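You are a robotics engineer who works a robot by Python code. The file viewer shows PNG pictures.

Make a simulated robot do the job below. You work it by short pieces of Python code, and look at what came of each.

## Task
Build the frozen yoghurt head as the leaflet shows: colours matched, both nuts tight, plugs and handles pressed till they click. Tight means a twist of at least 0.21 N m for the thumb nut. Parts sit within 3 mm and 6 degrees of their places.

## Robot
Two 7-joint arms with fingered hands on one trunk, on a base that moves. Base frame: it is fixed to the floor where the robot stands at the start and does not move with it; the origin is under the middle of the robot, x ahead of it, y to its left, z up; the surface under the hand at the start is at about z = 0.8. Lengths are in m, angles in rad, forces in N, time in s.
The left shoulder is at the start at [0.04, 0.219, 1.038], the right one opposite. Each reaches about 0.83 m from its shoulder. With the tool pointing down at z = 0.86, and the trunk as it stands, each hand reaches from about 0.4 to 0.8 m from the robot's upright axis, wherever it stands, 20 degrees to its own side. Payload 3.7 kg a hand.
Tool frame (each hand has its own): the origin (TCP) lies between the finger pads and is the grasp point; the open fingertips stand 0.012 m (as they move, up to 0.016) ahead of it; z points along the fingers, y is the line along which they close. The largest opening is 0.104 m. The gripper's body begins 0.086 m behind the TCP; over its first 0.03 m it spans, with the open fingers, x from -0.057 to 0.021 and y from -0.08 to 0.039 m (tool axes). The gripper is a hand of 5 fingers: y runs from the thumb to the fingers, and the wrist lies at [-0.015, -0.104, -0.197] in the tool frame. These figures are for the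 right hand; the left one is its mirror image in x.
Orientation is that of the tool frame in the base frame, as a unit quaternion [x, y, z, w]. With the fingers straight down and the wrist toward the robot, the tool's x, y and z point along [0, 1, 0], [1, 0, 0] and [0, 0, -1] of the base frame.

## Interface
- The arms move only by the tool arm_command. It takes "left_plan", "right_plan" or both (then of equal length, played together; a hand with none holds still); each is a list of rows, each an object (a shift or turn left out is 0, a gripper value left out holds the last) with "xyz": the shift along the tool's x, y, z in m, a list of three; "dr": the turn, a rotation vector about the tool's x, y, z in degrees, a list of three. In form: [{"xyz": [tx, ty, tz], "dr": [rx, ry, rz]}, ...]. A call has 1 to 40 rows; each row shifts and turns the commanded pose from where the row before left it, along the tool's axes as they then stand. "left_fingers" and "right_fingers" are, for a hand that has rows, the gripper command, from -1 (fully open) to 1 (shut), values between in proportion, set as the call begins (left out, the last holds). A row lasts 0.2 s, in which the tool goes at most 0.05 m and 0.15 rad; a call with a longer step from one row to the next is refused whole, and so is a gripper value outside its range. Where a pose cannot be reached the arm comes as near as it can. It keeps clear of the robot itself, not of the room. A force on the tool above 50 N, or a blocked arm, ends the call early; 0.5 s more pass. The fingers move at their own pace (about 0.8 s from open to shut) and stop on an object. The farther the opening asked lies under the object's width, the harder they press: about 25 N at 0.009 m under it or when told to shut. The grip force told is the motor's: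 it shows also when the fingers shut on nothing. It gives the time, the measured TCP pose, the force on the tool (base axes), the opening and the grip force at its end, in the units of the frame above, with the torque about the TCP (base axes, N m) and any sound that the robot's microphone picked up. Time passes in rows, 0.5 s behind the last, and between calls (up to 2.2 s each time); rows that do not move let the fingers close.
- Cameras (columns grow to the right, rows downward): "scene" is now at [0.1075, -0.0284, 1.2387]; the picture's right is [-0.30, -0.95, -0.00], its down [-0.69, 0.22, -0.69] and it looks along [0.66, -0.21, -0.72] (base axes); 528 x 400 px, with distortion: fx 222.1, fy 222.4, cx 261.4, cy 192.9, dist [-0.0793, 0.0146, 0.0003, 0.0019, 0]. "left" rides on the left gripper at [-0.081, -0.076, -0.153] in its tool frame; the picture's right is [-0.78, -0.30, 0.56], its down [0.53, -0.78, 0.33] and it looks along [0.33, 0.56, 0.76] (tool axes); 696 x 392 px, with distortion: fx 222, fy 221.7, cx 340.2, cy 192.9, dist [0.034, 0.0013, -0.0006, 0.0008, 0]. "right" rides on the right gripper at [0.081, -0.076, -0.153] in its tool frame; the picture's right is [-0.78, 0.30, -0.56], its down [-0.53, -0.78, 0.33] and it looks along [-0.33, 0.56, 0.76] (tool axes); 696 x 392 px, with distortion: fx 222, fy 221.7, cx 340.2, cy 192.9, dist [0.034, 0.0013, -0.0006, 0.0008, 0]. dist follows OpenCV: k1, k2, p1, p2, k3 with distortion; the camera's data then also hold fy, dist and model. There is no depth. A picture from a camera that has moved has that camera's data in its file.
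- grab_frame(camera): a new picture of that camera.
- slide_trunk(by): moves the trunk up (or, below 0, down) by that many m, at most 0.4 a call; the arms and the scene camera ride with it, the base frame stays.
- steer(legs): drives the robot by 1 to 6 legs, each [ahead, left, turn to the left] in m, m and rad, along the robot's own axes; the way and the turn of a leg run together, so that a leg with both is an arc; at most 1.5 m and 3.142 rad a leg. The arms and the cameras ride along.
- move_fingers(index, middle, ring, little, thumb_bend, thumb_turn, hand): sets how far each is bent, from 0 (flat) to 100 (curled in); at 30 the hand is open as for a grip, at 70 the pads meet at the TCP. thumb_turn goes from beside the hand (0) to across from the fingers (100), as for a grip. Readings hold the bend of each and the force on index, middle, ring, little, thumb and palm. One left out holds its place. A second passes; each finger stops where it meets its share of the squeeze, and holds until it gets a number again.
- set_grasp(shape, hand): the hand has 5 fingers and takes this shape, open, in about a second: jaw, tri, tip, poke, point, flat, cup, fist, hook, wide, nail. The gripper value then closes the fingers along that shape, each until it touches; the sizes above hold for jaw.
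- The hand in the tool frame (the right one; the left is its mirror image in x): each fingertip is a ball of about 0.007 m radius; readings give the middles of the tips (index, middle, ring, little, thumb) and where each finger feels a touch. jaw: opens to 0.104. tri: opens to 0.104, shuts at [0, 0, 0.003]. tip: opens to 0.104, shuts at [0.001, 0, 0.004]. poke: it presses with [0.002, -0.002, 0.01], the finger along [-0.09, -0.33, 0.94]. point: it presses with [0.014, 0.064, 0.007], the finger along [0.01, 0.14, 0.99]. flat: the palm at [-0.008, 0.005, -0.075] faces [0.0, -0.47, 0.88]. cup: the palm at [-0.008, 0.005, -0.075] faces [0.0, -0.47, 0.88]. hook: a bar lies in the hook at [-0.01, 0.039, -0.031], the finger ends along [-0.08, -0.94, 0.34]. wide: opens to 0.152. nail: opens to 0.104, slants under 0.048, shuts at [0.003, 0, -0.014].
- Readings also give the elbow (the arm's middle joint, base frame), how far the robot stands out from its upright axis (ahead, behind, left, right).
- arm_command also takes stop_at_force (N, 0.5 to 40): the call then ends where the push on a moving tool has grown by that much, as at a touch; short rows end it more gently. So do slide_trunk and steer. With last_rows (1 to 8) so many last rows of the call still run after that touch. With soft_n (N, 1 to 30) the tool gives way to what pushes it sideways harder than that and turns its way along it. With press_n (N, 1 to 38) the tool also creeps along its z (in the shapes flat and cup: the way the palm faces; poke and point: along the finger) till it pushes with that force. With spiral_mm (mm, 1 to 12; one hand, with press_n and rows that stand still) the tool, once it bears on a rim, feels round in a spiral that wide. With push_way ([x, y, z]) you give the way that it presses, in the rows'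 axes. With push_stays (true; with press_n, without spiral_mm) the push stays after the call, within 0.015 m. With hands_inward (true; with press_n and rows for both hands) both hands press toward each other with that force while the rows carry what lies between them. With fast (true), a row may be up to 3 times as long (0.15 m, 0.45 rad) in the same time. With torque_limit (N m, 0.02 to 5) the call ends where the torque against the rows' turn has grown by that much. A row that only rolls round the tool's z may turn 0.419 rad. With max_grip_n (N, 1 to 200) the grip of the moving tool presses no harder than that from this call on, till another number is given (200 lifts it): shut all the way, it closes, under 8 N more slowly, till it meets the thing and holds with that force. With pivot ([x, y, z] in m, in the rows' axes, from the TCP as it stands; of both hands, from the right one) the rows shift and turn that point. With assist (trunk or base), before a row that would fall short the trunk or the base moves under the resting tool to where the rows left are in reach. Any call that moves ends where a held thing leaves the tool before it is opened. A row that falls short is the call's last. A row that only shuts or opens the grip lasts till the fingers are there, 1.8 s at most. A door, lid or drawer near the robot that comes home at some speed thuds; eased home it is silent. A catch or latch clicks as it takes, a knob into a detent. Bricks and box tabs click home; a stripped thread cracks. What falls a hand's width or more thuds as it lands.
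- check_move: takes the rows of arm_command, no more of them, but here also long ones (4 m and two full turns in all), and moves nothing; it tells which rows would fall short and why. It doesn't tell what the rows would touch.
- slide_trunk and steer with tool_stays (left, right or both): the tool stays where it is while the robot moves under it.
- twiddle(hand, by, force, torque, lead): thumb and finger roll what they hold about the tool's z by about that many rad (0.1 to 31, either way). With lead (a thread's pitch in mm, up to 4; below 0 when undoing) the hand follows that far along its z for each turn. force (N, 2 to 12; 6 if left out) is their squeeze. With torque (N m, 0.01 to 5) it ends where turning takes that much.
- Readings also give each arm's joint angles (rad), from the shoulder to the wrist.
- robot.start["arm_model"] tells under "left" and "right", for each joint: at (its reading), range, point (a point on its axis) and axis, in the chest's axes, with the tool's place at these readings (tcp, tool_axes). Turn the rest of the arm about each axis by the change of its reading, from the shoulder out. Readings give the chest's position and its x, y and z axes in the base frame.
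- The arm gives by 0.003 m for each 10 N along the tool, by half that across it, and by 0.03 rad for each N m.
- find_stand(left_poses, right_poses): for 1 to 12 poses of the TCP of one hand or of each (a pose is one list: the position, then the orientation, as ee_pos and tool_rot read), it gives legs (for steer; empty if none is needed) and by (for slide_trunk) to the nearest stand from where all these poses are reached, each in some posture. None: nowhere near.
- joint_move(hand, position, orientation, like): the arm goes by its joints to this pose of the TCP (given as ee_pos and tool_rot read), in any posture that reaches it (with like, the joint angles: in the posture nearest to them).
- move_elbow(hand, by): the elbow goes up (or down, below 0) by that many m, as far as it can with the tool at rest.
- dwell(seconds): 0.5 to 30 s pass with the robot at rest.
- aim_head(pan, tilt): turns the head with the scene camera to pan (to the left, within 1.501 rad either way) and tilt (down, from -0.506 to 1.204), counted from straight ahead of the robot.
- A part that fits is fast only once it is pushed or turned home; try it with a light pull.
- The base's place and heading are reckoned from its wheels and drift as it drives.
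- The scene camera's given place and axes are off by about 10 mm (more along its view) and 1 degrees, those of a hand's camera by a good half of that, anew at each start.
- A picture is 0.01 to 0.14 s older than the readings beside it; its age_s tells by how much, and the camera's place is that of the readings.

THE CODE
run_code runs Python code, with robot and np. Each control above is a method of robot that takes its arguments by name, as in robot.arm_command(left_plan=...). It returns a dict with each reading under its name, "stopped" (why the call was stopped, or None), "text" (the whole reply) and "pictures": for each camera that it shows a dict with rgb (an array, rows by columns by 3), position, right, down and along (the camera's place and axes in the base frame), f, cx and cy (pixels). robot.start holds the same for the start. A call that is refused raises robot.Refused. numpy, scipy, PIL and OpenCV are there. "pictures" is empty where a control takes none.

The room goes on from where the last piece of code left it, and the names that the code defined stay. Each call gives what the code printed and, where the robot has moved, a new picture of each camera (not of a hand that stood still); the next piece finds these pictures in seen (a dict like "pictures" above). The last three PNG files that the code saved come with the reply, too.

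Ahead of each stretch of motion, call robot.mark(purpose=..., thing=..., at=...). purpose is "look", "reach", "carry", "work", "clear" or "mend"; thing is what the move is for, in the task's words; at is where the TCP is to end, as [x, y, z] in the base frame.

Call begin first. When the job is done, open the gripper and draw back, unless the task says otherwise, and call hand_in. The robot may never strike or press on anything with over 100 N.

Request:
begin()

```text
The code runs in /workdir/runs/start0.
time: 0.0
left_ee_pos: [0.2856, 0.071, 1.1549]
left_tool_rot: [0.707, 0.707, 0.001, -0.001]
left_force: [0.0, 0.6, -0.4]
left_moment: [0.02, -0.01, -0.01]
left_grip_width: 0.1037
left_gripper_force: 0.1
left_shape: jaw
left_bend: [30.0, 30.0, 30.0, 30.0, 30.0, 97.0]
left_finger forces: [0.0, 0.0, 0.0, 0.1, 0.0, 0.0]
left_fingertips: [[-0.006, 0.0575, 0.002], [0.0108, 0.0587, 0.0046], [0.0277, 0.0594, 0.0004], [0.043, 0.0567, -0.0193], [-0.0007, -0.0589, 0.0023]]
left_joint angles: [2.311, 0.48, -1.091, 1.977, 1.878, -2.011, 1.587]
left_elbow: [0.251, 0.3488, 1.2398]
right_ee_pos: [0.3916, -0.2974, 1.1214]
right_tool_rot: [0.707, 0.707, 0.001, 0.0]
right_force: [-0.2, -0.3, 0.2]
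right_moment: [-0.02, 0.03, 0.0]
right_grip_width: 0.1034
right_gripper_force: 0.0
right_shape: jaw
right_bend: [30.0, 30.0, 30.0, 30.0, 30.0, 97.0]
right_finger forces: [0.0, 0.0, 0.1, 0.0, 0.0, 0.0]
right_fingertips: [[0.0057, 0.0583, 0.0027], [-0.0114, 0.0589, 0.0037], [-0.0278, 0.0589, 0.0002], [-0.0424, 0.0566, -0.0188], [-0.0006, -0.0583, 0.0019]]
right_joint angles: [1.864, 1.047, -0.855, 1.909, -1.607, 2.011, -2.351]
right_elbow: [0.2019, -0.4832, 1.0999]
trunk travel left (down, up): [-0.275, 0.196]
robot x, y, heading: [-0.0012, 0.0019, 0.0]
stands out: [0.468, 0.409, 0.42, 0.565]
chest position: [-0.0, -0.0013, 1.0373]
chest axes: [[1.0, 0.0, -0.0007], [0.0, 1.0, 0.001], [0.0007, -0.001, 1.0]]
head pan, tilt: [-0.304, 0.805]
at 0 s; pictures: scene, right, left
```

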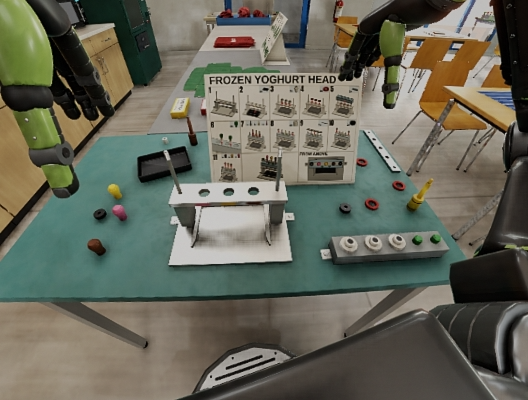

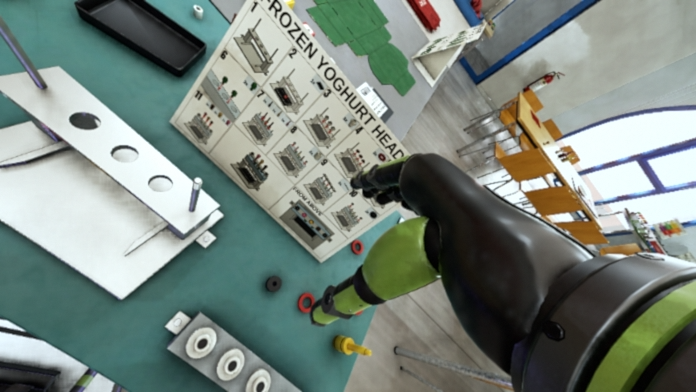

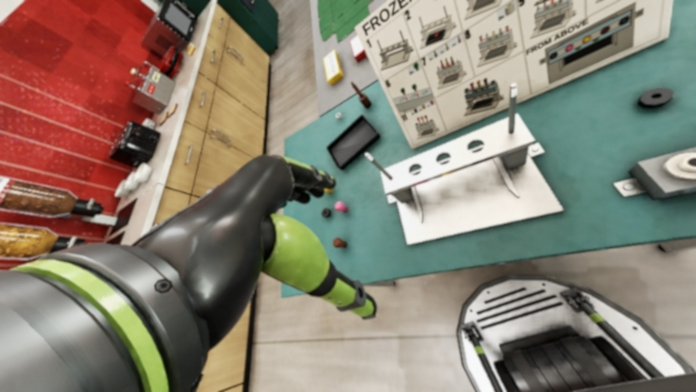

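```python
import numpy as np, cv2
from PIL import Image
print(robot.start.keys())
P=robot.start['pictures']
for k,v in P.items():
    print(k,{a:(b if a!='rgb' else b.shape) for a,b in v.items()})
def up(img,box,s,name):
    x0,y0,x1,y1=box
    im=Image.fromarray(img[y0:y1,x0:x1]).resize(((x1-x0)*s,(y1-y0)*s),Image.BICUBIC)
    im.save(name)
up(P['scene']['rgb'],(195,65,370,195),7,'a.png')
up(P['right']['rgb'],(160,0,420,270),5,'b.png')
up(P['left']['rgb'],(340,0,696,170),4,'c.png')
print(robot.start['arm_model'])
```

```text
dict_keys(['stopped', 'text', 'time', 'left_ee_pos', 'left_tool_rot', 'left_force', 'left_moment', 'left_grip_width', 'left_gripper_force', 'left_shape', 'left_bend', 'left_finger forces', 'left_fingertips', 'left_joint angles', 'left_elbow', 'right_ee_pos', 'right_tool_rot', 'right_force', 'right_moment', 'right_grip_width', 'right_gripper_force', 'right_shape', 'right_bend', 'right_finger forces', 'right_fingertips', 'right_joint angles', 'right_elbow', 'trunk travel left (down, up)', 'robot x, y, heading', 'stands out', 'chest position', 'chest axes', 'head pan, tilt', 'pictures', 'arm_model'])
scene {'position': array([ 0.1075, -0.0284,  1.2387]), 'right': array([-2.983e-01, -9.545e-01, -8.000e-04]), 'down': array([-0.6885,  0.2158, -0.6924]), 'along': array([ 0.661 , -0.206 , -0.7215]), 'f': 222.1, 'cx': 261.4, 'cy': 192.9, 'fy': 222.4, 'dist': array([-0.0793,  0.0146,  0.0003,  0.0019,  0.    ]), 'model': 'radial', 'age_s': 0.035, 'rgb': (400, 528, 3)}
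right {'position': array([ 0.3142, -0.2161,  1.2741]), 'right': array([ 0.2962, -0.776 ,  0.5568]), 'down': array([-0.7775, -0.5345, -0.3313]), 'along': array([ 0.5546, -0.3348, -0.7617]), 'f': 222.0, 'cx': 340.2, 'cy': 192.9, 'fy': 221.7, 'dist': array([ 0.034 ,  0.0013, -0.0006,  0.0008,  0.    ]), 'model': 'radial', 'age_s': 0.026, 'rgb': (392, 696, 3)}
left {'position': array([ 0.2093, -0.0112,  1.3067]), 'right': array([-0.2965, -0.7754, -0.5574]), 'down': array([-0.7771,  0.5353, -0.3311]), 'along': array([ 0.5552,  0.335 , -0.7613]), 'f': 222.0, 'cx': 340.2, 'cy': 192.9, 'fy': 221.7, 'dist': array([ 0.034 ,  0.0013, -0.0006,  0.0008,  0.    ]), 'model': 'radial', 'age_s': 0.048, 'rgb': (392, 696, 3)}
{'left': {'at': [2.31116, 0.47997, -1.09013, 1.97711, 1.87867, -2.0101, 1.5872], 'range': [[-1.15192, 2.96706], [-0.40143, 2.56563], [-2.56563, 2.56563], [0.03491, 2.51327], [-2.86234, 2.86234], [-2.00713, 2.00713], [-3.00197, 3.00197]], 'point': [[0.0393, 0.1517, 0.0005], [0.0393, 0.2202, 0.0004], [0.1016, 0.2642, 0.0573], [0.2467, 0.3512, 0.2025], [0.2335, 0.2687, 0.2495], [0.1802, 0.0886, 0.3155], [0.2133, 0.0886, 0.2716]], 'axis': [[0.0, -1.0, 0.001], [-0.6751, 0.0008, 0.7378], [-0.6544, -0.4624, -0.5983], [0.7561, -0.4107, -0.5096], [0.2679, 0.9046, -0.3315], [-0.7982, 0.0157, -0.6022], [-0.6023, 0.0008, 0.7983]], 'slides': [False, False, False, False, False, False, False], 'tcp': [0.2847, 0.0734, 0.1183], 'tool_axes': [[-0.0001, 1.0, -0.0011], [1.0, 0.0001, 0.0006], [0.0006, -0.0011, -1.0]]}, 'right': {'at': [1.86419, 1.04702, -0.85521, 1.90887, -1.60797, 2.00992, -2.35096], 'range': [[-1.15192, 2.96706], [-0.40143, 2.56563], [-2.56563, 2.56563], [0.03491, 2.51327], [-2.86234, 2.86234], [-2.00713, 2.00713], [-3.00197, 3.00197]], 'point': [[0.0393, -0.1495, 0.0008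], [0.0393, -0.2181, 0.0008], [0.0849, -0.3004, 0.0147], [0.1999, -0.4851, 0.0634], [0.2354, -0.4386, 0.1393], [0.2856, -0.3104, 0.2831], [0.3187, -0.3104, 0.2392]], 'axis': [[0.0, -1.0, 0.001], [0.2898, -0.001, -0.9571], [0.4787, -0.8658, 0.1458], [-0.7624, -0.3276, 0.558], [0.2519, 0.6441, 0.7223], [-0.5673, 0.703, -0.429], [0.6025, -0.0009, -0.7981]], 'slides': [False, False, False, False, False, False, False], 'tcp': [0.3902, -0.2956, 0.0859], 'tool_axes': [[0.0001, 1.0, -0.001], [1.0, -0.0001, 0.0009], [0.0009, -0.001, -1.0]]}}
at 0 s; pictures: a.png, b.png, c.png
```

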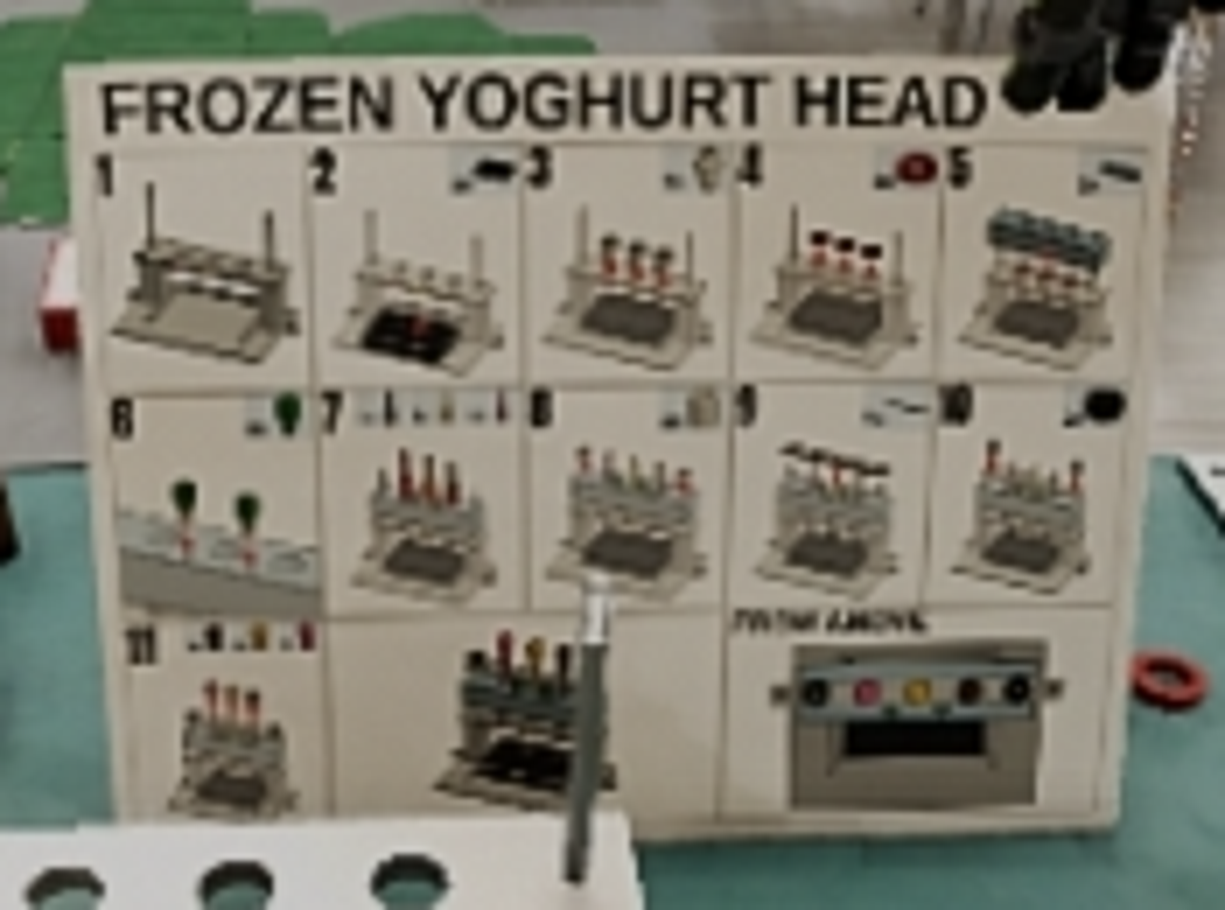

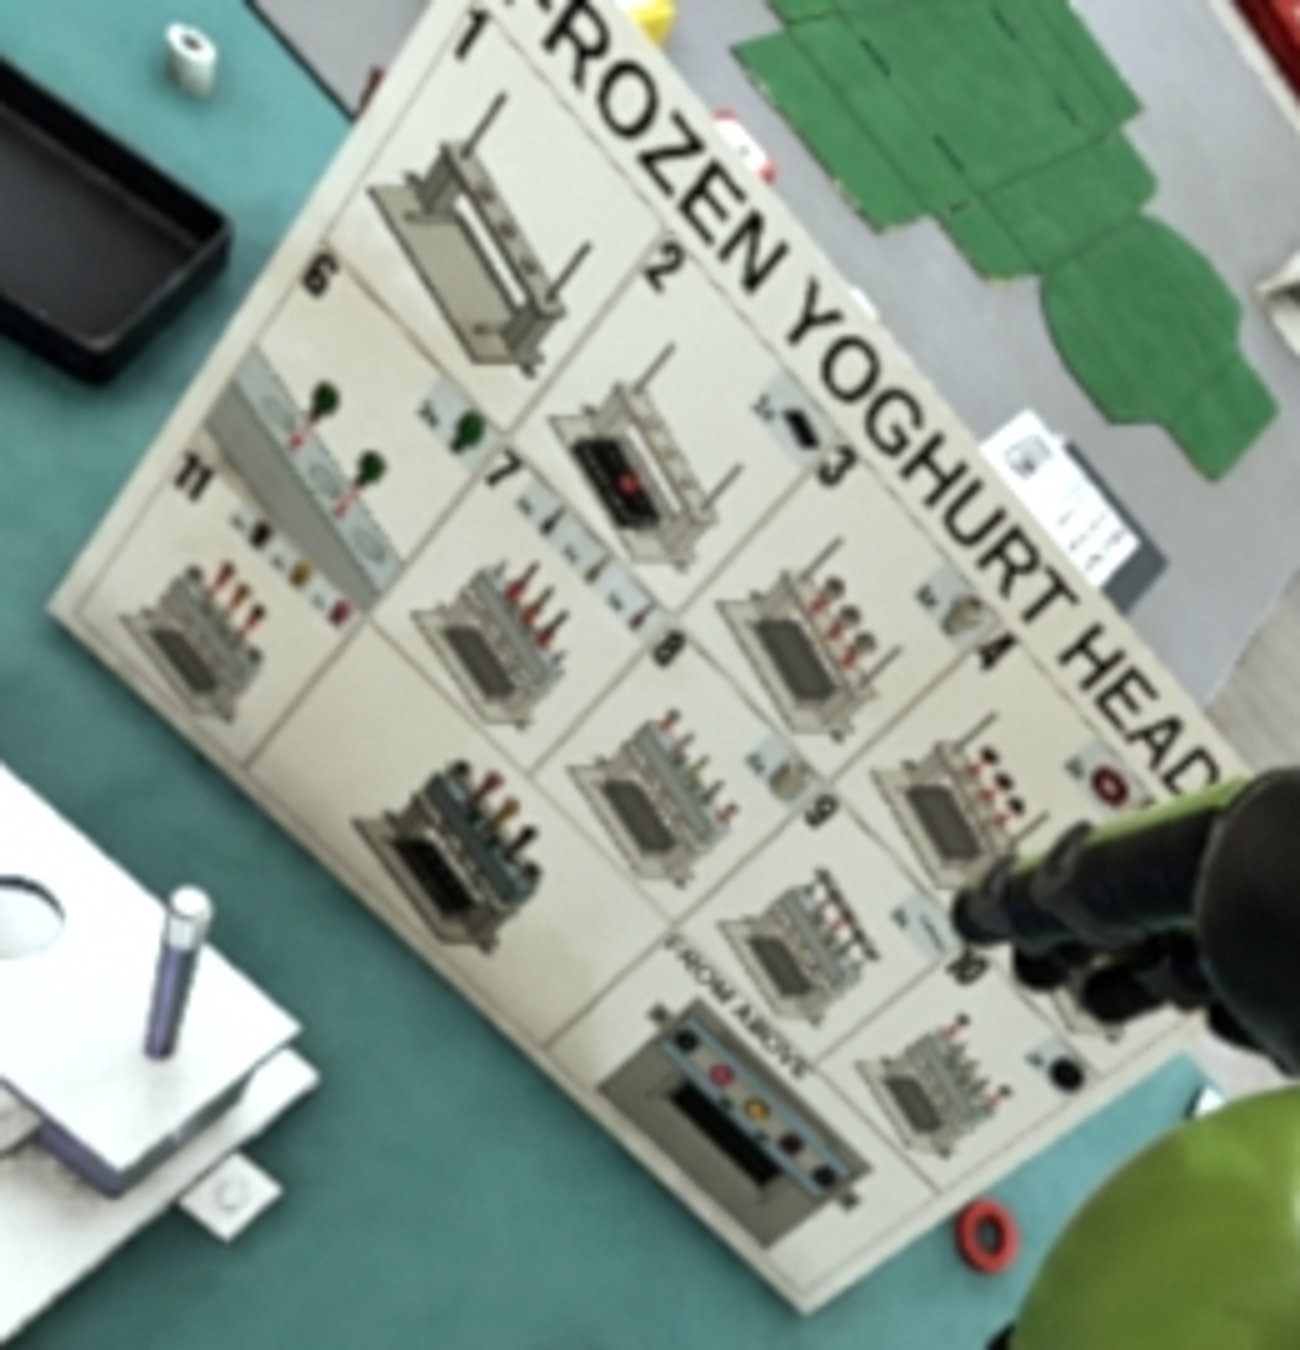

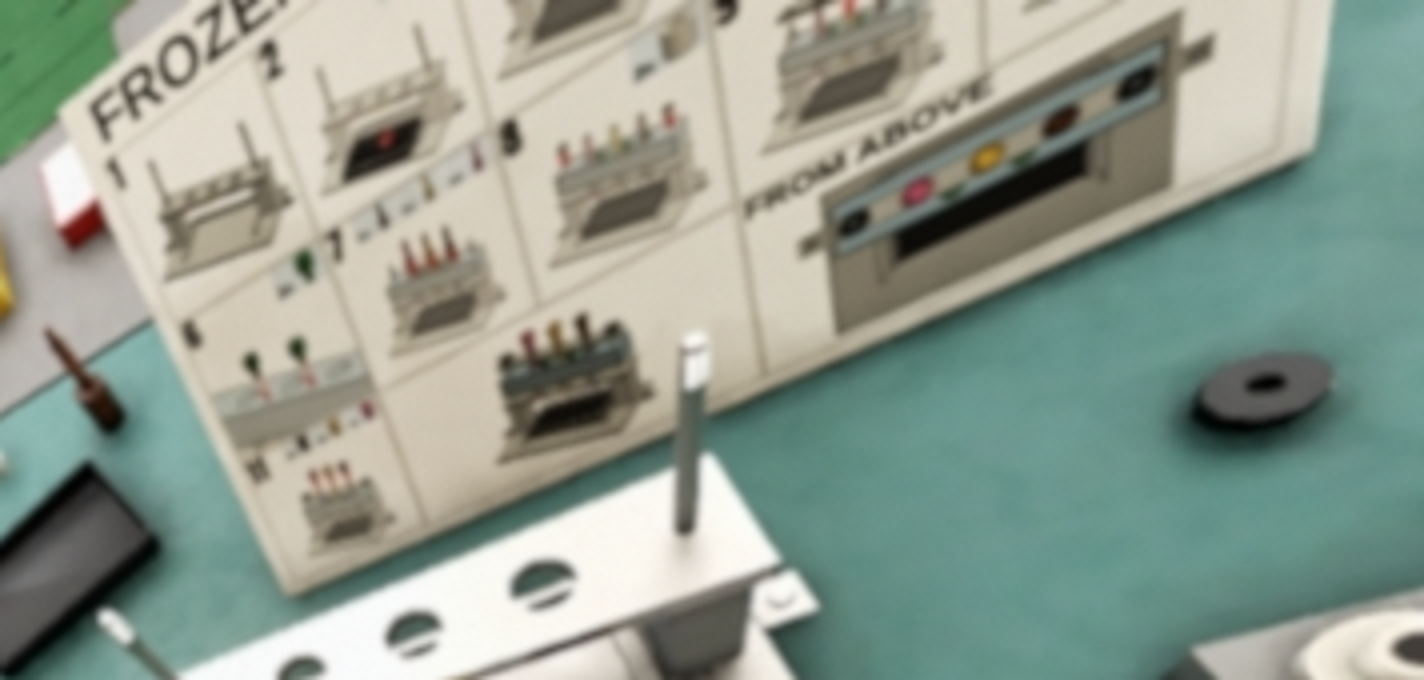

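```python
def avg(cam,n=6):
    fr=[robot.grab_frame(camera=cam) for _ in range(n)]
    ps=[f['pictures'][cam] for f in fr]
    p=dict(ps[-1]); p['rgb']=np.mean([q['rgb'].astype(float) for q in ps],axis=0).round().astype(np.uint8)
    return p
r=robot.grab_frame(camera='scene'); print(r.keys()); print(r['text'])
S0=avg('scene'); R0=avg('right'); L0=avg('left')
def up(img,box,s,name):
    x0,y0,x1,y1=box
    im=Image.fromarray(img[y0:y1,x0:x1]).resize((int((x1-x0)*s),int((y1-y0)*s)),Image.LANCZOS)
    im.save(name)
up(S0['rgb'],(60,100,300,290),6,'a.png')
up(S0['rgb'],(280,110,480,290),7,'b.png')
up(R0['rgb'],(0,0,420,392),3,'c.png')
```

```text
dict_keys(['stopped', 'text', 'taken', 'pictures'])
taken
at 0 s; pictures: a.png, b.png, c.png
```

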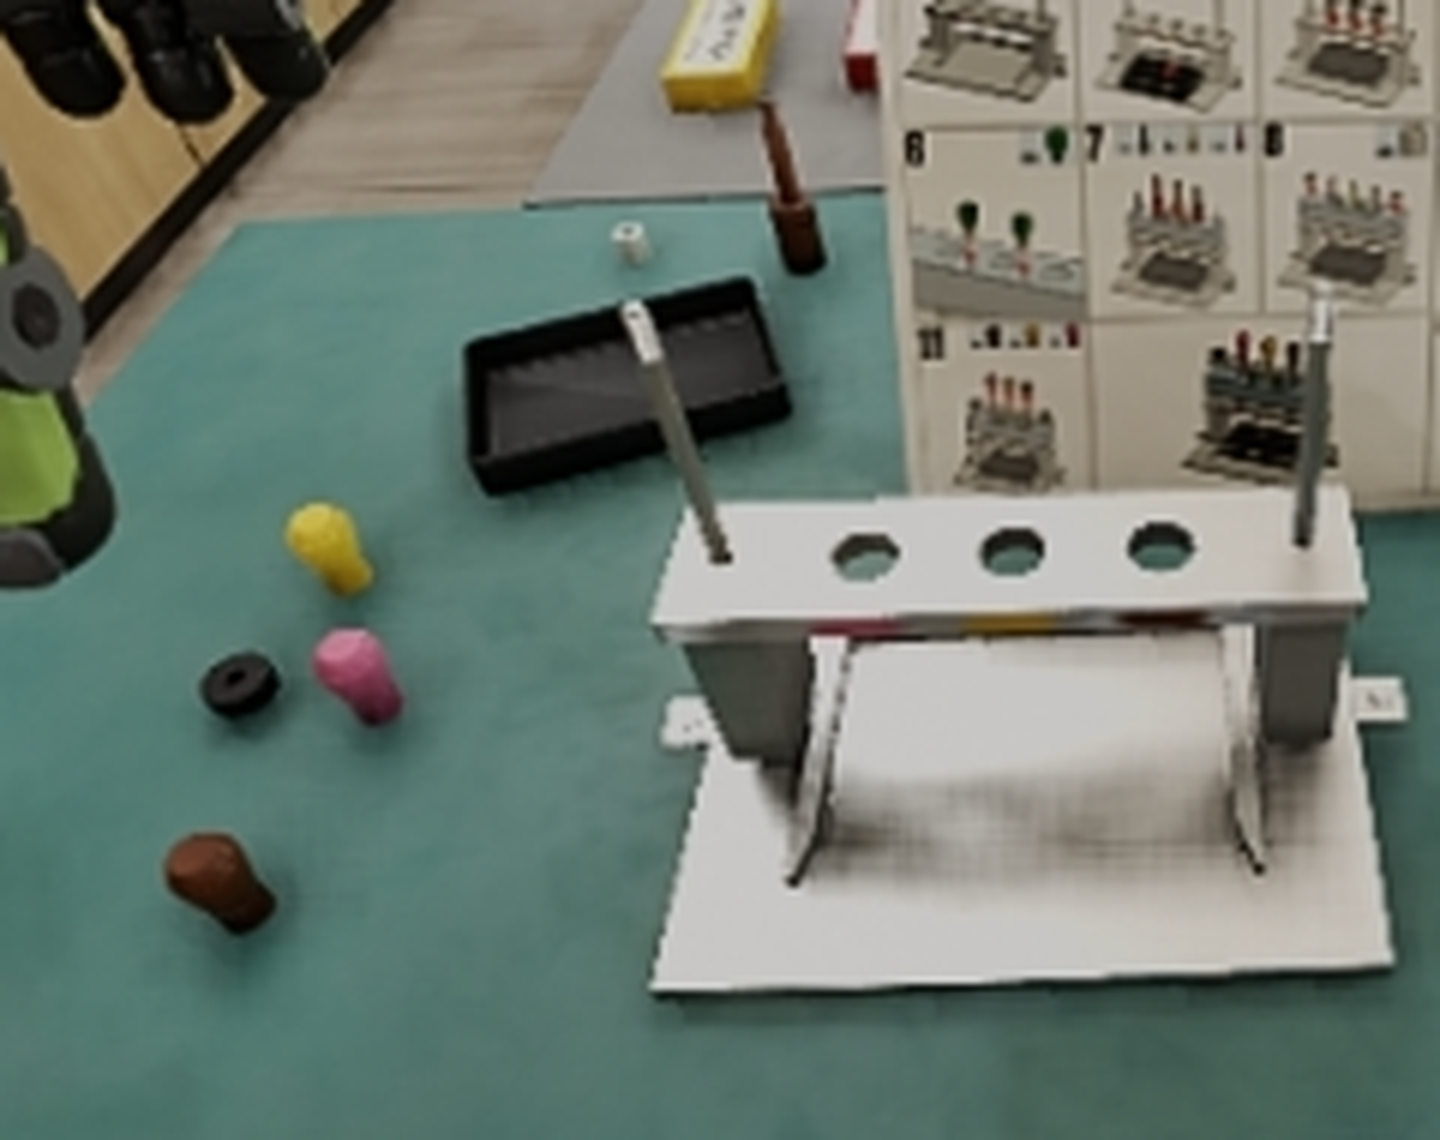

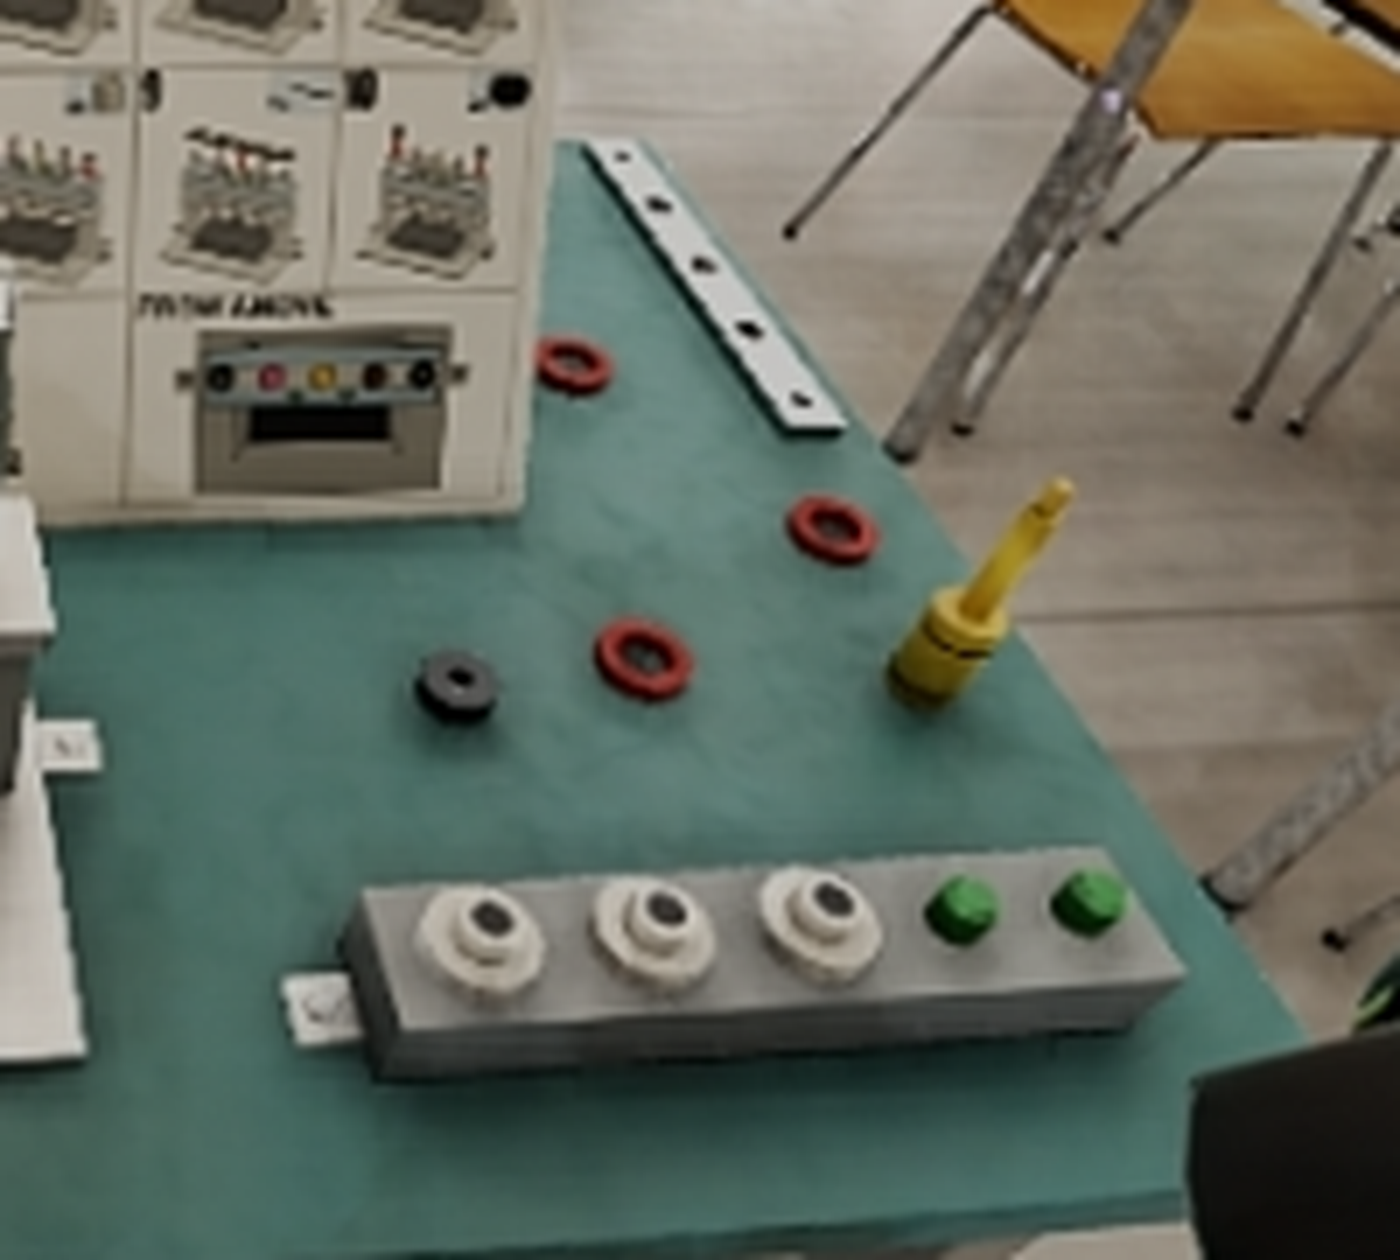

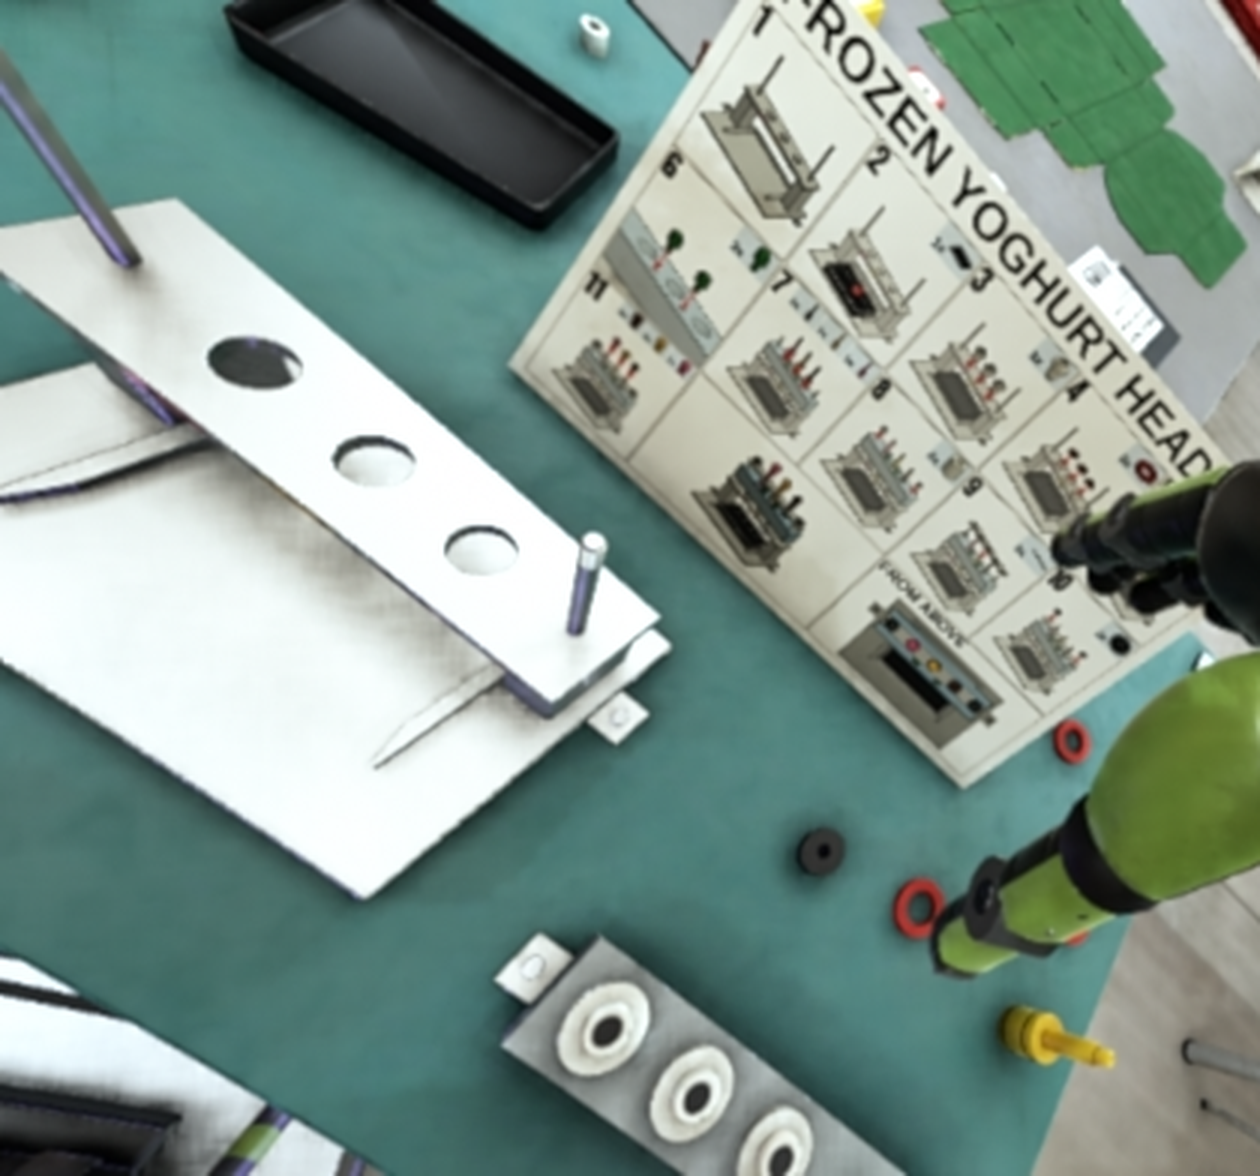

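```python
from scipy.spatial.transform import Rotation as Rot
from scipy.optimize import least_squares
def Kof(p): return np.array([[p['f'],0,p['cx']],[0,p['fy'],p['cy']],[0,0,1.]])
def Rof(p):
    M=np.array([p['right'],p['down'],p['along']],float).T
    u,s,vt=np.linalg.svd(M); return u@vt
def ray(p,uv):
    x=cv2.undistortPointsIter(np.array([[uv]],float),Kof(p),np.array(p['dist'],float),None,None,(3,100,1e-9))[0,0]
    d=Rof(p)@np.array([x[0],x[1],1.]); return d/np.linalg.norm(d)
def onz(p,uv,z):
    d=ray(p,uv); o=np.array(p['position']); return o+d*(z-o[2])/d[2]
def proj(p,X):
    X=np.atleast_2d(np.array(X,float)); c=(X-np.array(p['position']))@Rof(p)
    uv,_=cv2.projectPoints(c,np.zeros(3),np.zeros(3),Kof(p),np.array(p['dist'],float)); uv=uv[:,0]
    return uv if len(uv)>1 else uv[0]
def tri(obs):
    A=np.zeros((3,3));b=np.zeros(3)
    for p,uv in obs:
        d=ray(p,uv);M=np.eye(3)-np.outer(d,d);A+=M;b+=M@np.array(p['position'])
    X=np.linalg.solve(A,b)
    return X,[np.round(proj(p,X)-np.array(uv),1) for p,uv in obs]
np.set_printoptions(precision=4,suppress=True,linewidth=160)
def zc(x0,y0,s): return lambda u,v:(x0+(u+.5)/s-.5,y0+(v+.5)/s-.5)
a=zc(60,100,6); b=zc(280,110,7); c=zc(0,0,3)
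up(L0['rgb'],(300,60,696,280),4,'a.png')
for n,o in dict(
 hole1=[(S0,a(866,556)),(R0,c(255,362))],
 hole2=[(S0,a(1012,551)),(R0,c(374,461))],
 hole3=[(S0,a(1161,546)),(R0,c(481,550))],
 studRb=[(S0,a(1303,543)),(R0,c(576,630))],
 studRt=[(S0,a(1323,290)),(R0,c(594,541))],
 studLb=[(S0,a(721,558)),(R0,c(128,262))],
 baseFR=[(S0,a(1392,962)),(R0,c(365,897))],
 nutR=[(S0,b(460,678)),(R0,c(824,851))],
 ring1=[(S0,b(644,657)),(R0,c(919,908))],
 ring3=[(S0,b(573,364)),(R0,c(1072,742))],
 noz1=[(S0,b(491,917)),(R0,c(607,1031))],
 noz2=[(S0,b(667,908)),(R0,c(699,1097))],
 leafBR=[(S0,b(520,515)),(R0,c(965,787))],
 spacer=[(S0,a(630,232)),(R0,c(594,23))],
 ytop=[(S0,b(1060,488)),(R0,c(1108,1059))],
 ).items(): print(n,*tri(o))
```

```text
hole1 [ 0.4553 -0.0104  0.8983] [array([1.1, 0.7]), array([-1.2, -2.2])]
hole2 [ 0.4427 -0.062   0.8964] [array([1.6, 1. ]), array([-1.4, -3.1])]
hole3 [ 0.4298 -0.1146  0.8951] [array([2. , 1.1]), array([-1.4, -3.4])]
studRb [ 0.4177 -0.1658  0.8926] [array([2.5, 1.2]), array([-1.5, -3.9])]
studRt [ 0.4197 -0.1658  1.0014] [array([2.1, 1.2]), array([-1.4, -3.9])]
studLb [0.4669 0.0389 0.9002] [array([1.4, 1. ]), array([-2. , -3.4])]
baseFR [ 0.2917 -0.1593  0.8095] [array([3.6, 1.3]), array([-1.9, -5.3])]
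nutR [ 0.387  -0.3503  0.808 ] [array([3.8, 0.7]), array([-2. , -4.5])]
ring1 [ 0.3806 -0.432   0.7996] [array([4.1, 0.4]), array([-2.4, -4.6])]
ring3 [ 0.5553 -0.5261  0.787 ] [array([3.1, 0.3]), array([-1.9, -3.2])]
noz1 [ 0.2758 -0.2781  0.8517] [array([5., 1.]), array([-2.4, -6.9])]
noz2 [ 0.2628 -0.3318  0.8504] [array([5.3, 0.7]), array([-2.6, -7.2])]
leafBR [ 0.4736 -0.4412  0.7861] [array([3.3, 0.4]), array([-1.8, -3.5])]
spacer [0.8629 0.1012 0.8119] [array([-0.1, -0.1]), array([0.1, 0.4])]
ytop [ 0.3368 -0.5289  0.9033] [array([ 5.7, -0.7]), array([-4.5, -6.3])]
at 0 s; pictures: a.png
```

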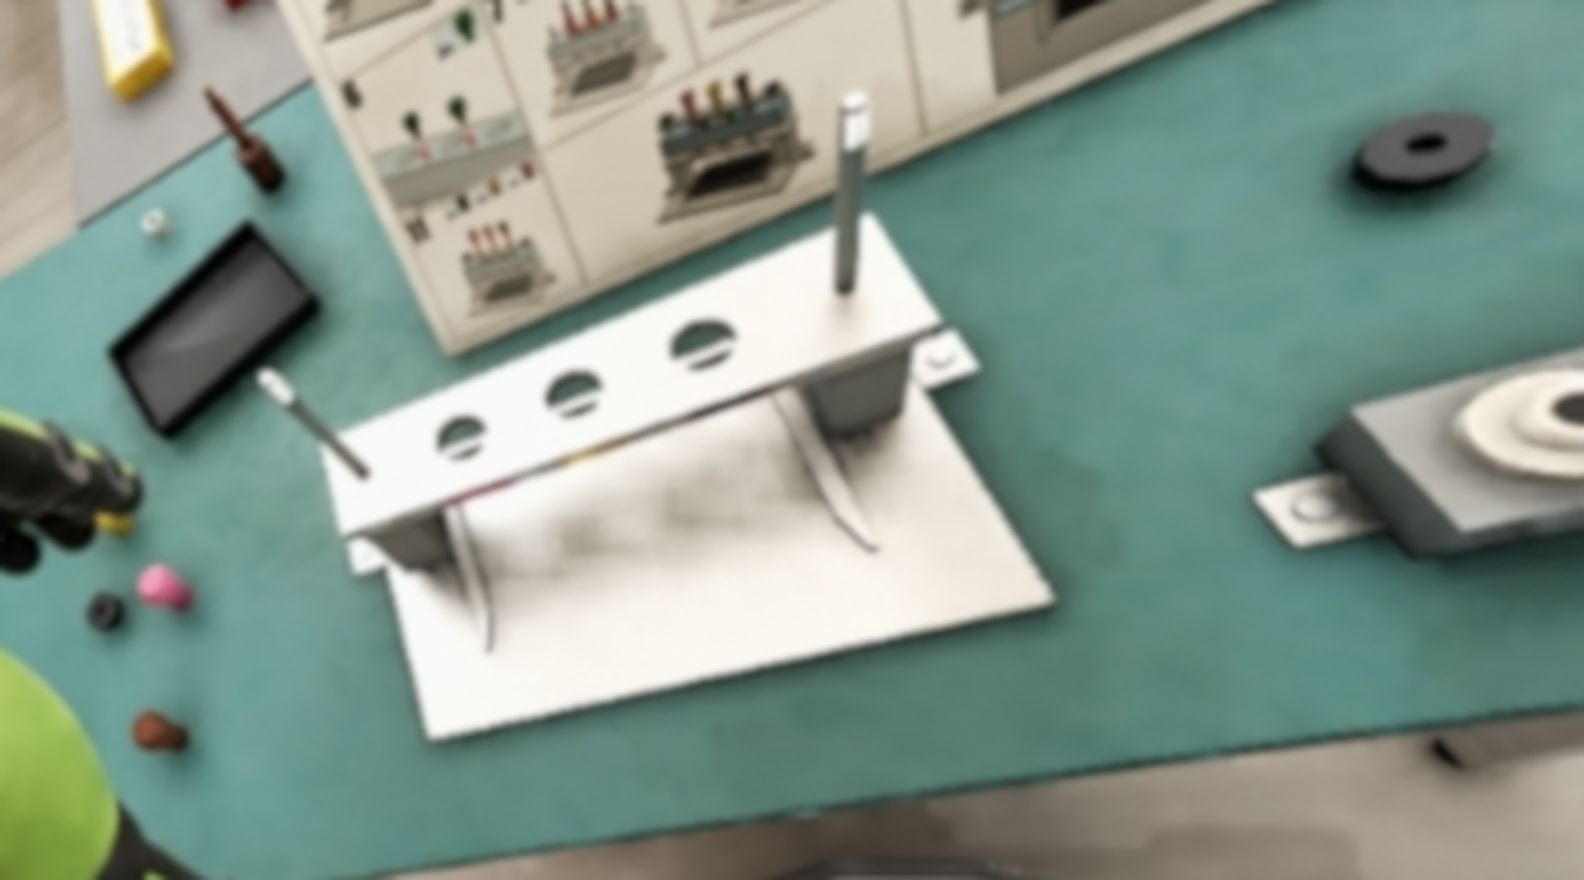

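```python
l=zc(300,60,4); a7=zc(195,65,7); r5=zc(160,0,5); l4=zc(340,0,4)
O=dict(
 hole1=dict(S=a(866,556),R=c(255,362),L=l(462,437)),
 hole2=dict(S=a(1012,551),R=c(374,461),L=l(574,393)),
 hole3=dict(S=a(1161,546),R=c(481,550),L=l(703,345)),
 studRb=dict(S=a(1303,543),R=c(576,630),L=l(845,289)),
 studRt=dict(S=a(1323,290),R=c(594,541),L=l(854,99)),
 studLb=dict(S=a(721,558),R=c(128,262),L=l(364,473)),
 studLt=dict(S=a(632,308),L=l(266,375)),
 baseFR=dict(S=a(1392,962),R=c(365,897),L=l(1055,598)),
 baseFL=dict(S=a(652,990),L=l(431,741)),
 topFR=dict(S=a(1365,598),R=c(552,702),L=l(941,321)),
 topBR=dict(S=a(1347,487),R=c(660,616),L=l(868,212)),
 topBL=dict(S=a(690,505),R=c(176,199)),
 topFL=dict(S=a(653,623),L=l(343,537)),
 nutR=dict(S=b(460,678),R=c(824,851),L=l(1425,144)),
 nutL=dict(S=a(237,678),L=l(103,610)),
 ring1=dict(S=b(644,657),R=c(919,908)),
 ring3=dict(S=b(573,364),R=c(1072,742)),
 noz1=dict(S=b(491,917),R=c(607,1031),L=l(1577,408)),
 noz2=dict(S=b(667,908),R=c(699,1097)),
 rackBL=dict(S=b(362,888),R=c(602,937),L=l(1352,412)),
 rackFL=dict(S=b(402,1030),R=c(503,1045),L=l(1461,530)),
 leafBR=dict(S=b(520,515),R=c(965,787),L=l4(1315,153)),
 leafBL=dict(R=c(510,367),L=l(452,355)),
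 leafTL=dict(S=a7(65,66),L=l4(60,108)),
 spacer=dict(S=a(630,232),R=c(594,23),L=l(152,219)),
 ytop=dict(S=b(1060,488),R=c(1108,1059)),
 btop=dict(S=a(768,103),R=c(705,45),L=l(210,92)),
 trayBR=dict(S=a(750,280),R=c(617,135),L=l(247,222)),
 trayFL=dict(S=a(474,462),R=c(228,10),L=l(163,430)),
 pinkk=dict(S=a(870,1)),
 fa_pink=dict(S=a7(866,692),R=r5(722,1075),L=l4(917,191)),
 fa_yel=dict(S=a7(917,692),R=r5(756,1108),L=l4(987,157)),
 s2red=dict(S=a7(420,326),R=r5(628,484),L=l4(385,139)),
)
del O['pinkk']
C0=dict(S=S0,R=R0,L=L0)
def adj(p,x):
    q=dict(p);R=Rot.from_rotvec(x[3:6]).as_matrix()@Rof(p)
    q['position']=np.array(p['position'])+x[:3];q['right'],q['down'],q['along']=R.T;return q
names=list(O)
X0=np.array([tri([(C0[k],uv) for k,uv in O[n].items()])[0] for n in names])
sig=dict(S=(.008,.012),R=(.004,.007),L=(.004,.007))
def res(x):
    cams={k:adj(C0[k],x[6*i:6*i+6]) for i,k in enumerate('SRL')};X=x[18:].reshape(-1,3);r=[]
    for n,Xi in zip(names,X):
        for k,uv in O[n].items(): r+=list((proj(cams[k],Xi)-uv)/0.4)
    for i,k in enumerate('SRL'): r+=list(x[6*i:6*i+3]/sig[k][0])+list(x[6*i+3:6*i+6]/sig[k][1])
    r+=[(X[names.index('studLb'),2]-X[names.index('studRb'),2])/.0005,(X[names.index('topFR'),2]-X[names.index('topBR'),2])/.0005,(X[names.index('leafBL'),2]-X[names.index('leafBR'),2])/.001,(X[names.index('baseFL'),2]-X[names.index('baseFR'),2])/.0005]
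    return np.array(r)
s=least_squares(res,np.r_[np.zeros(18),X0.ravel()],loss='soft_l1')
print(s.x[:18].reshape(3,6)); CA={k:adj(C0[k],s.x[6*i:6*i+6]) for i,k in enumerate('SRL')}
for n,Xi in zip(names,s.x[18:].reshape(-1,3)): print(n,Xi,[np.round(proj(CA[k],Xi)-uv,1) for k,uv in O[n].items()])
```

```text
[[-0.0149  0.0001  0.0061 -0.0114 -0.0012  0.0029]
 [ 0.0037  0.0041 -0.0059 -0.001   0.0015  0.0003]
 [-0.001  -0.0042  0.0025 -0.0041 -0.002  -0.0045]]
hole1 [ 0.4556 -0.0103  0.8935] [array([-0.2, -0.1]), array([-0. ,  0.3]), array([-0.2, -0.1])]
hole2 [ 0.4419 -0.0633  0.8936] [array([0.1, 0. ]), array([-0., -0.]), array([-0.,  0.])]
hole3 [ 0.4281 -0.1163  0.8937] [array([-0. ,  0.2]), array([-0. ,  0.1]), array([-0.1, -0.3])]
studRb [ 0.4154 -0.1676  0.8928] [array([-0. ,  0.1]), array([ 0. , -0.1]), array([0.1, 0. ])]
studRt [ 0.4159 -0.1674  1.0058] [array([ 0. , -0.3]), array([0. , 0.1]), array([-0. ,  0.2])]
studLb [0.469  0.0405 0.8927] [array([0.6, 0.3]), array([ 0. , -0.9]), array([0.4, 0.1])]
studLt [0.4713 0.0418 1.0041] [array([ 0.1, -0. ]), array([-0.1,  0.1])]
baseFR [ 0.2895 -0.1622  0.8037] [array([ 0.2, -0.4]), array([0.1, 0.3]), array([-0.3,  0.1])]
baseFL [0.353  0.0953 0.8038] [array([-0.1,  0.1]), array([ 0.1, -0.2])]
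topFR [ 0.3819 -0.1792  0.894 ] [array([0.1, 0.2]), array([ 0., -0.]), array([-0.1, -0. ])]
topBR [ 0.4398 -0.1936  0.8939] [array([-0.4, -0.3]), array([ 0. , -0.1]), array([0.3, 0.2])]
topBL [0.5024 0.0518 0.8935] [array([0., 0.]), array([ 0., -0.])]
topFL [0.4418 0.0665 0.8954] [array([-0.2,  0. ]), array([ 0.1, -0.1])]
nutR [ 0.3832 -0.3514  0.8114] [array([ 0.1, -0.1]), array([-0. , -0.1]), array([0. , 0.1])]
nutL [0.5468 0.2681 0.81  ] [array([ 0., -0.]), array([-0.,  0.])]
ring1 [ 0.3765 -0.4326  0.8034] [array([-0., -0.]), array([0., 0.])]
ring3 [ 0.5428 -0.5166  0.8029] [array([0.1, 0. ]), array([-0. , -0.1])]
noz1 [ 0.2739 -0.281   0.847 ] [array([-0.6,  0. ]), array([-0.1, -1.2]), array([0.4, 0.1])]
noz2 [ 0.2596 -0.3357  0.8473] [array([-0.1, -0. ]), array([0., 0.])]
rackBL [ 0.3039 -0.26    0.8275] [array([-0.2,  0.3]), array([0. , 0.4]), array([-0.1, -0.5])]
rackFL [ 0.2563 -0.2473  0.8279] [array([0.1, 0. ]), array([-0.1, -0.2]), array([0.1, 0. ])]
leafBR [ 0.4637 -0.4358  0.7991] [array([ 0.2, -0.1]), array([-0.4,  0.6]), array([-0.2, -0.4])]
leafBL [ 0.567  -0.0319  0.7994] [array([0.1, 0.1]), array([-0.2,  0.2])]
leafTL [ 0.7161 -0.0678  1.057 ] [array([ 0.2, -0.1]), array([-0.1,  0.1])]
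spacer [0.8577 0.1004 0.8125] [array([-0.2, -0.2]), array([0., 0.]), array([0.2, 0.1])]
ytop [ 0.3337 -0.532   0.9043] [array([-0.,  0.]), array([0., 0.])]
btop [ 0.8096 -0.0001  0.902 ] [array([0.2, 0.2]), array([-0. , -0.1]), array([-0.1, -0. ])]
trayBR [0.7746 0.0318 0.8152] [array([-0.1,  0.3]), array([ 0. , -0.2]), array([ 0.3, -0.2])]
trayFL [0.6565 0.1734 0.817 ] [array([-0.2, -0.3]), array([-0.1,  0.7]), array([-2.6, -0.3])]
fa_pink [ 0.5199 -0.3347  0.8524] [array([ 0.2, -0.1]), array([ 0. , -0.2]), array([0.1, 0.1])]
fa_yel [ 0.5136 -0.3545  0.8537] [array([ 0.2, -0.3]), array([0.1, 0.2]), array([-0.1,  0.1])]
s2red [ 0.6339 -0.1786  0.9757] [array([-0.3,  0.3]), array([ 0.1, -0.2]), array([ 0.3, -0. ])]
at 0 s; pictures: none, as the robot has not moved
```

```python
TH=np.radians(-14.45); ORG=np.array([0.442,-0.0633,0])
U=np.array([np.cos(TH),np.sin(TH),0]);V=np.array([-np.sin(TH),np.cos(TH),0]);Z=np.array([0,0,1.])
def W(u,v,z): return ORG+u*U+v*V+z*Z
def T(X): X=np.array(X)-ORG; return np.array([X@U,X@V,X[2]])
def ortho(p,z,u0,u1,v0,v1,res=0.001,grid=None,name=None):
    us=np.arange(u1,u0,-res);vs=np.arange(v1,v0,-res)
    vv,uu=np.meshgrid(vs,us);X=ORG+uu[...,None]*U+vv[...,None]*V+z*Z
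    Xf=X.reshape(-1,3);cc=(Xf-np.array(p['position']))@Rof(p)
    x=cc[:,0]/cc[:,2];y=cc[:,1]/cc[:,2];r2=x*x+y*y;k1,k2,p1,p2,k3=p['dist']
    rad=1+k1*r2+k2*r2**2
    xd=x*rad+2*p1*x*y+p2*(r2+2*x*x);yd=y*rad+p1*(r2+2*y*y)+2*p2*x*y
    mx=(xd*p['f']+p['cx']);my=(yd*p['fy']+p['cy']);bad=(cc[:,2]<0.01)|(r2>6);mx[bad]=-9;my[bad]=-9
    im=cv2.remap(p['rgb'],mx.reshape(uu.shape).astype(np.float32),my.reshape(uu.shape).astype(np.float32),cv2.INTER_CUBIC)
    if grid:
        ov=im.copy()
        for g in np.arange(np.ceil(u0/grid),u1/grid):
            yy=int(round((u1-g*grid)/res));cv2.line(ov,(0,yy),(im.shape[1],yy),(255,255,0),1);cv2.putText(im,'%.3f'%(g*grid),(2,yy-2),0,.45,(255,0,255),1)
        for g in np.arange(np.ceil(v0/grid),v1/grid):
            xx=int(round((v1-g*grid)/res));cv2.line(ov,(xx,0),(xx,im.shape[0]),(255,255,0),1);cv2.putText(im,'%.3f'%(g*grid),(xx+2,12),0,.45,(255,0,255),1)
        m=(ov==np.array([255,255,0])).all(-1); im[m]=(0.65*im[m]+0.35*ov[m]).astype(np.uint8)
    if name: Image.fromarray(im).save(name)
    return im
ortho(CA['S'],0.8,-0.3,0.6,-0.65,0.6,0.001,0.1,'a.png')
ortho(CA['L'],0.8,-0.3,0.6,-0.65,0.6,0.001,0.1,'b.png')
# leaflet rectified
def leaf(p,res=0.0003,name=None,box=(0,0.417,0,0.30)):
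    BL=np.array([0.567,-0.0319,0.7994]);BR=np.array([0.4637,-0.4358,0.7991]);TL=np.array([0.7161,-0.0678,1.057])
    e1=(BR-BL)/np.linalg.norm(BR-BL);e2=TL-BL;e2-=e1*(e2@e1);e2/=np.linalg.norm(e2)
    xs=np.arange(box[0],box[1],res);ys=np.arange(box[3],box[2],-res);xx,yy=np.meshgrid(xs,ys)
    X=BL+xx[...,None]*e1+yy[...,None]*e2;uv=proj(p,X.reshape(-1,3)).reshape(xx.shape+(2,)).astype(np.float32)
    im=cv2.remap(p['rgb'],uv[...,0],uv[...,1],cv2.INTER_LANCZOS4)
    if name: Image.fromarray(im).save(name)
    return im
leaf(CA['R'],name='c.png');
```

```text
at 0 s; pictures: a.png, b.png, c.png
```

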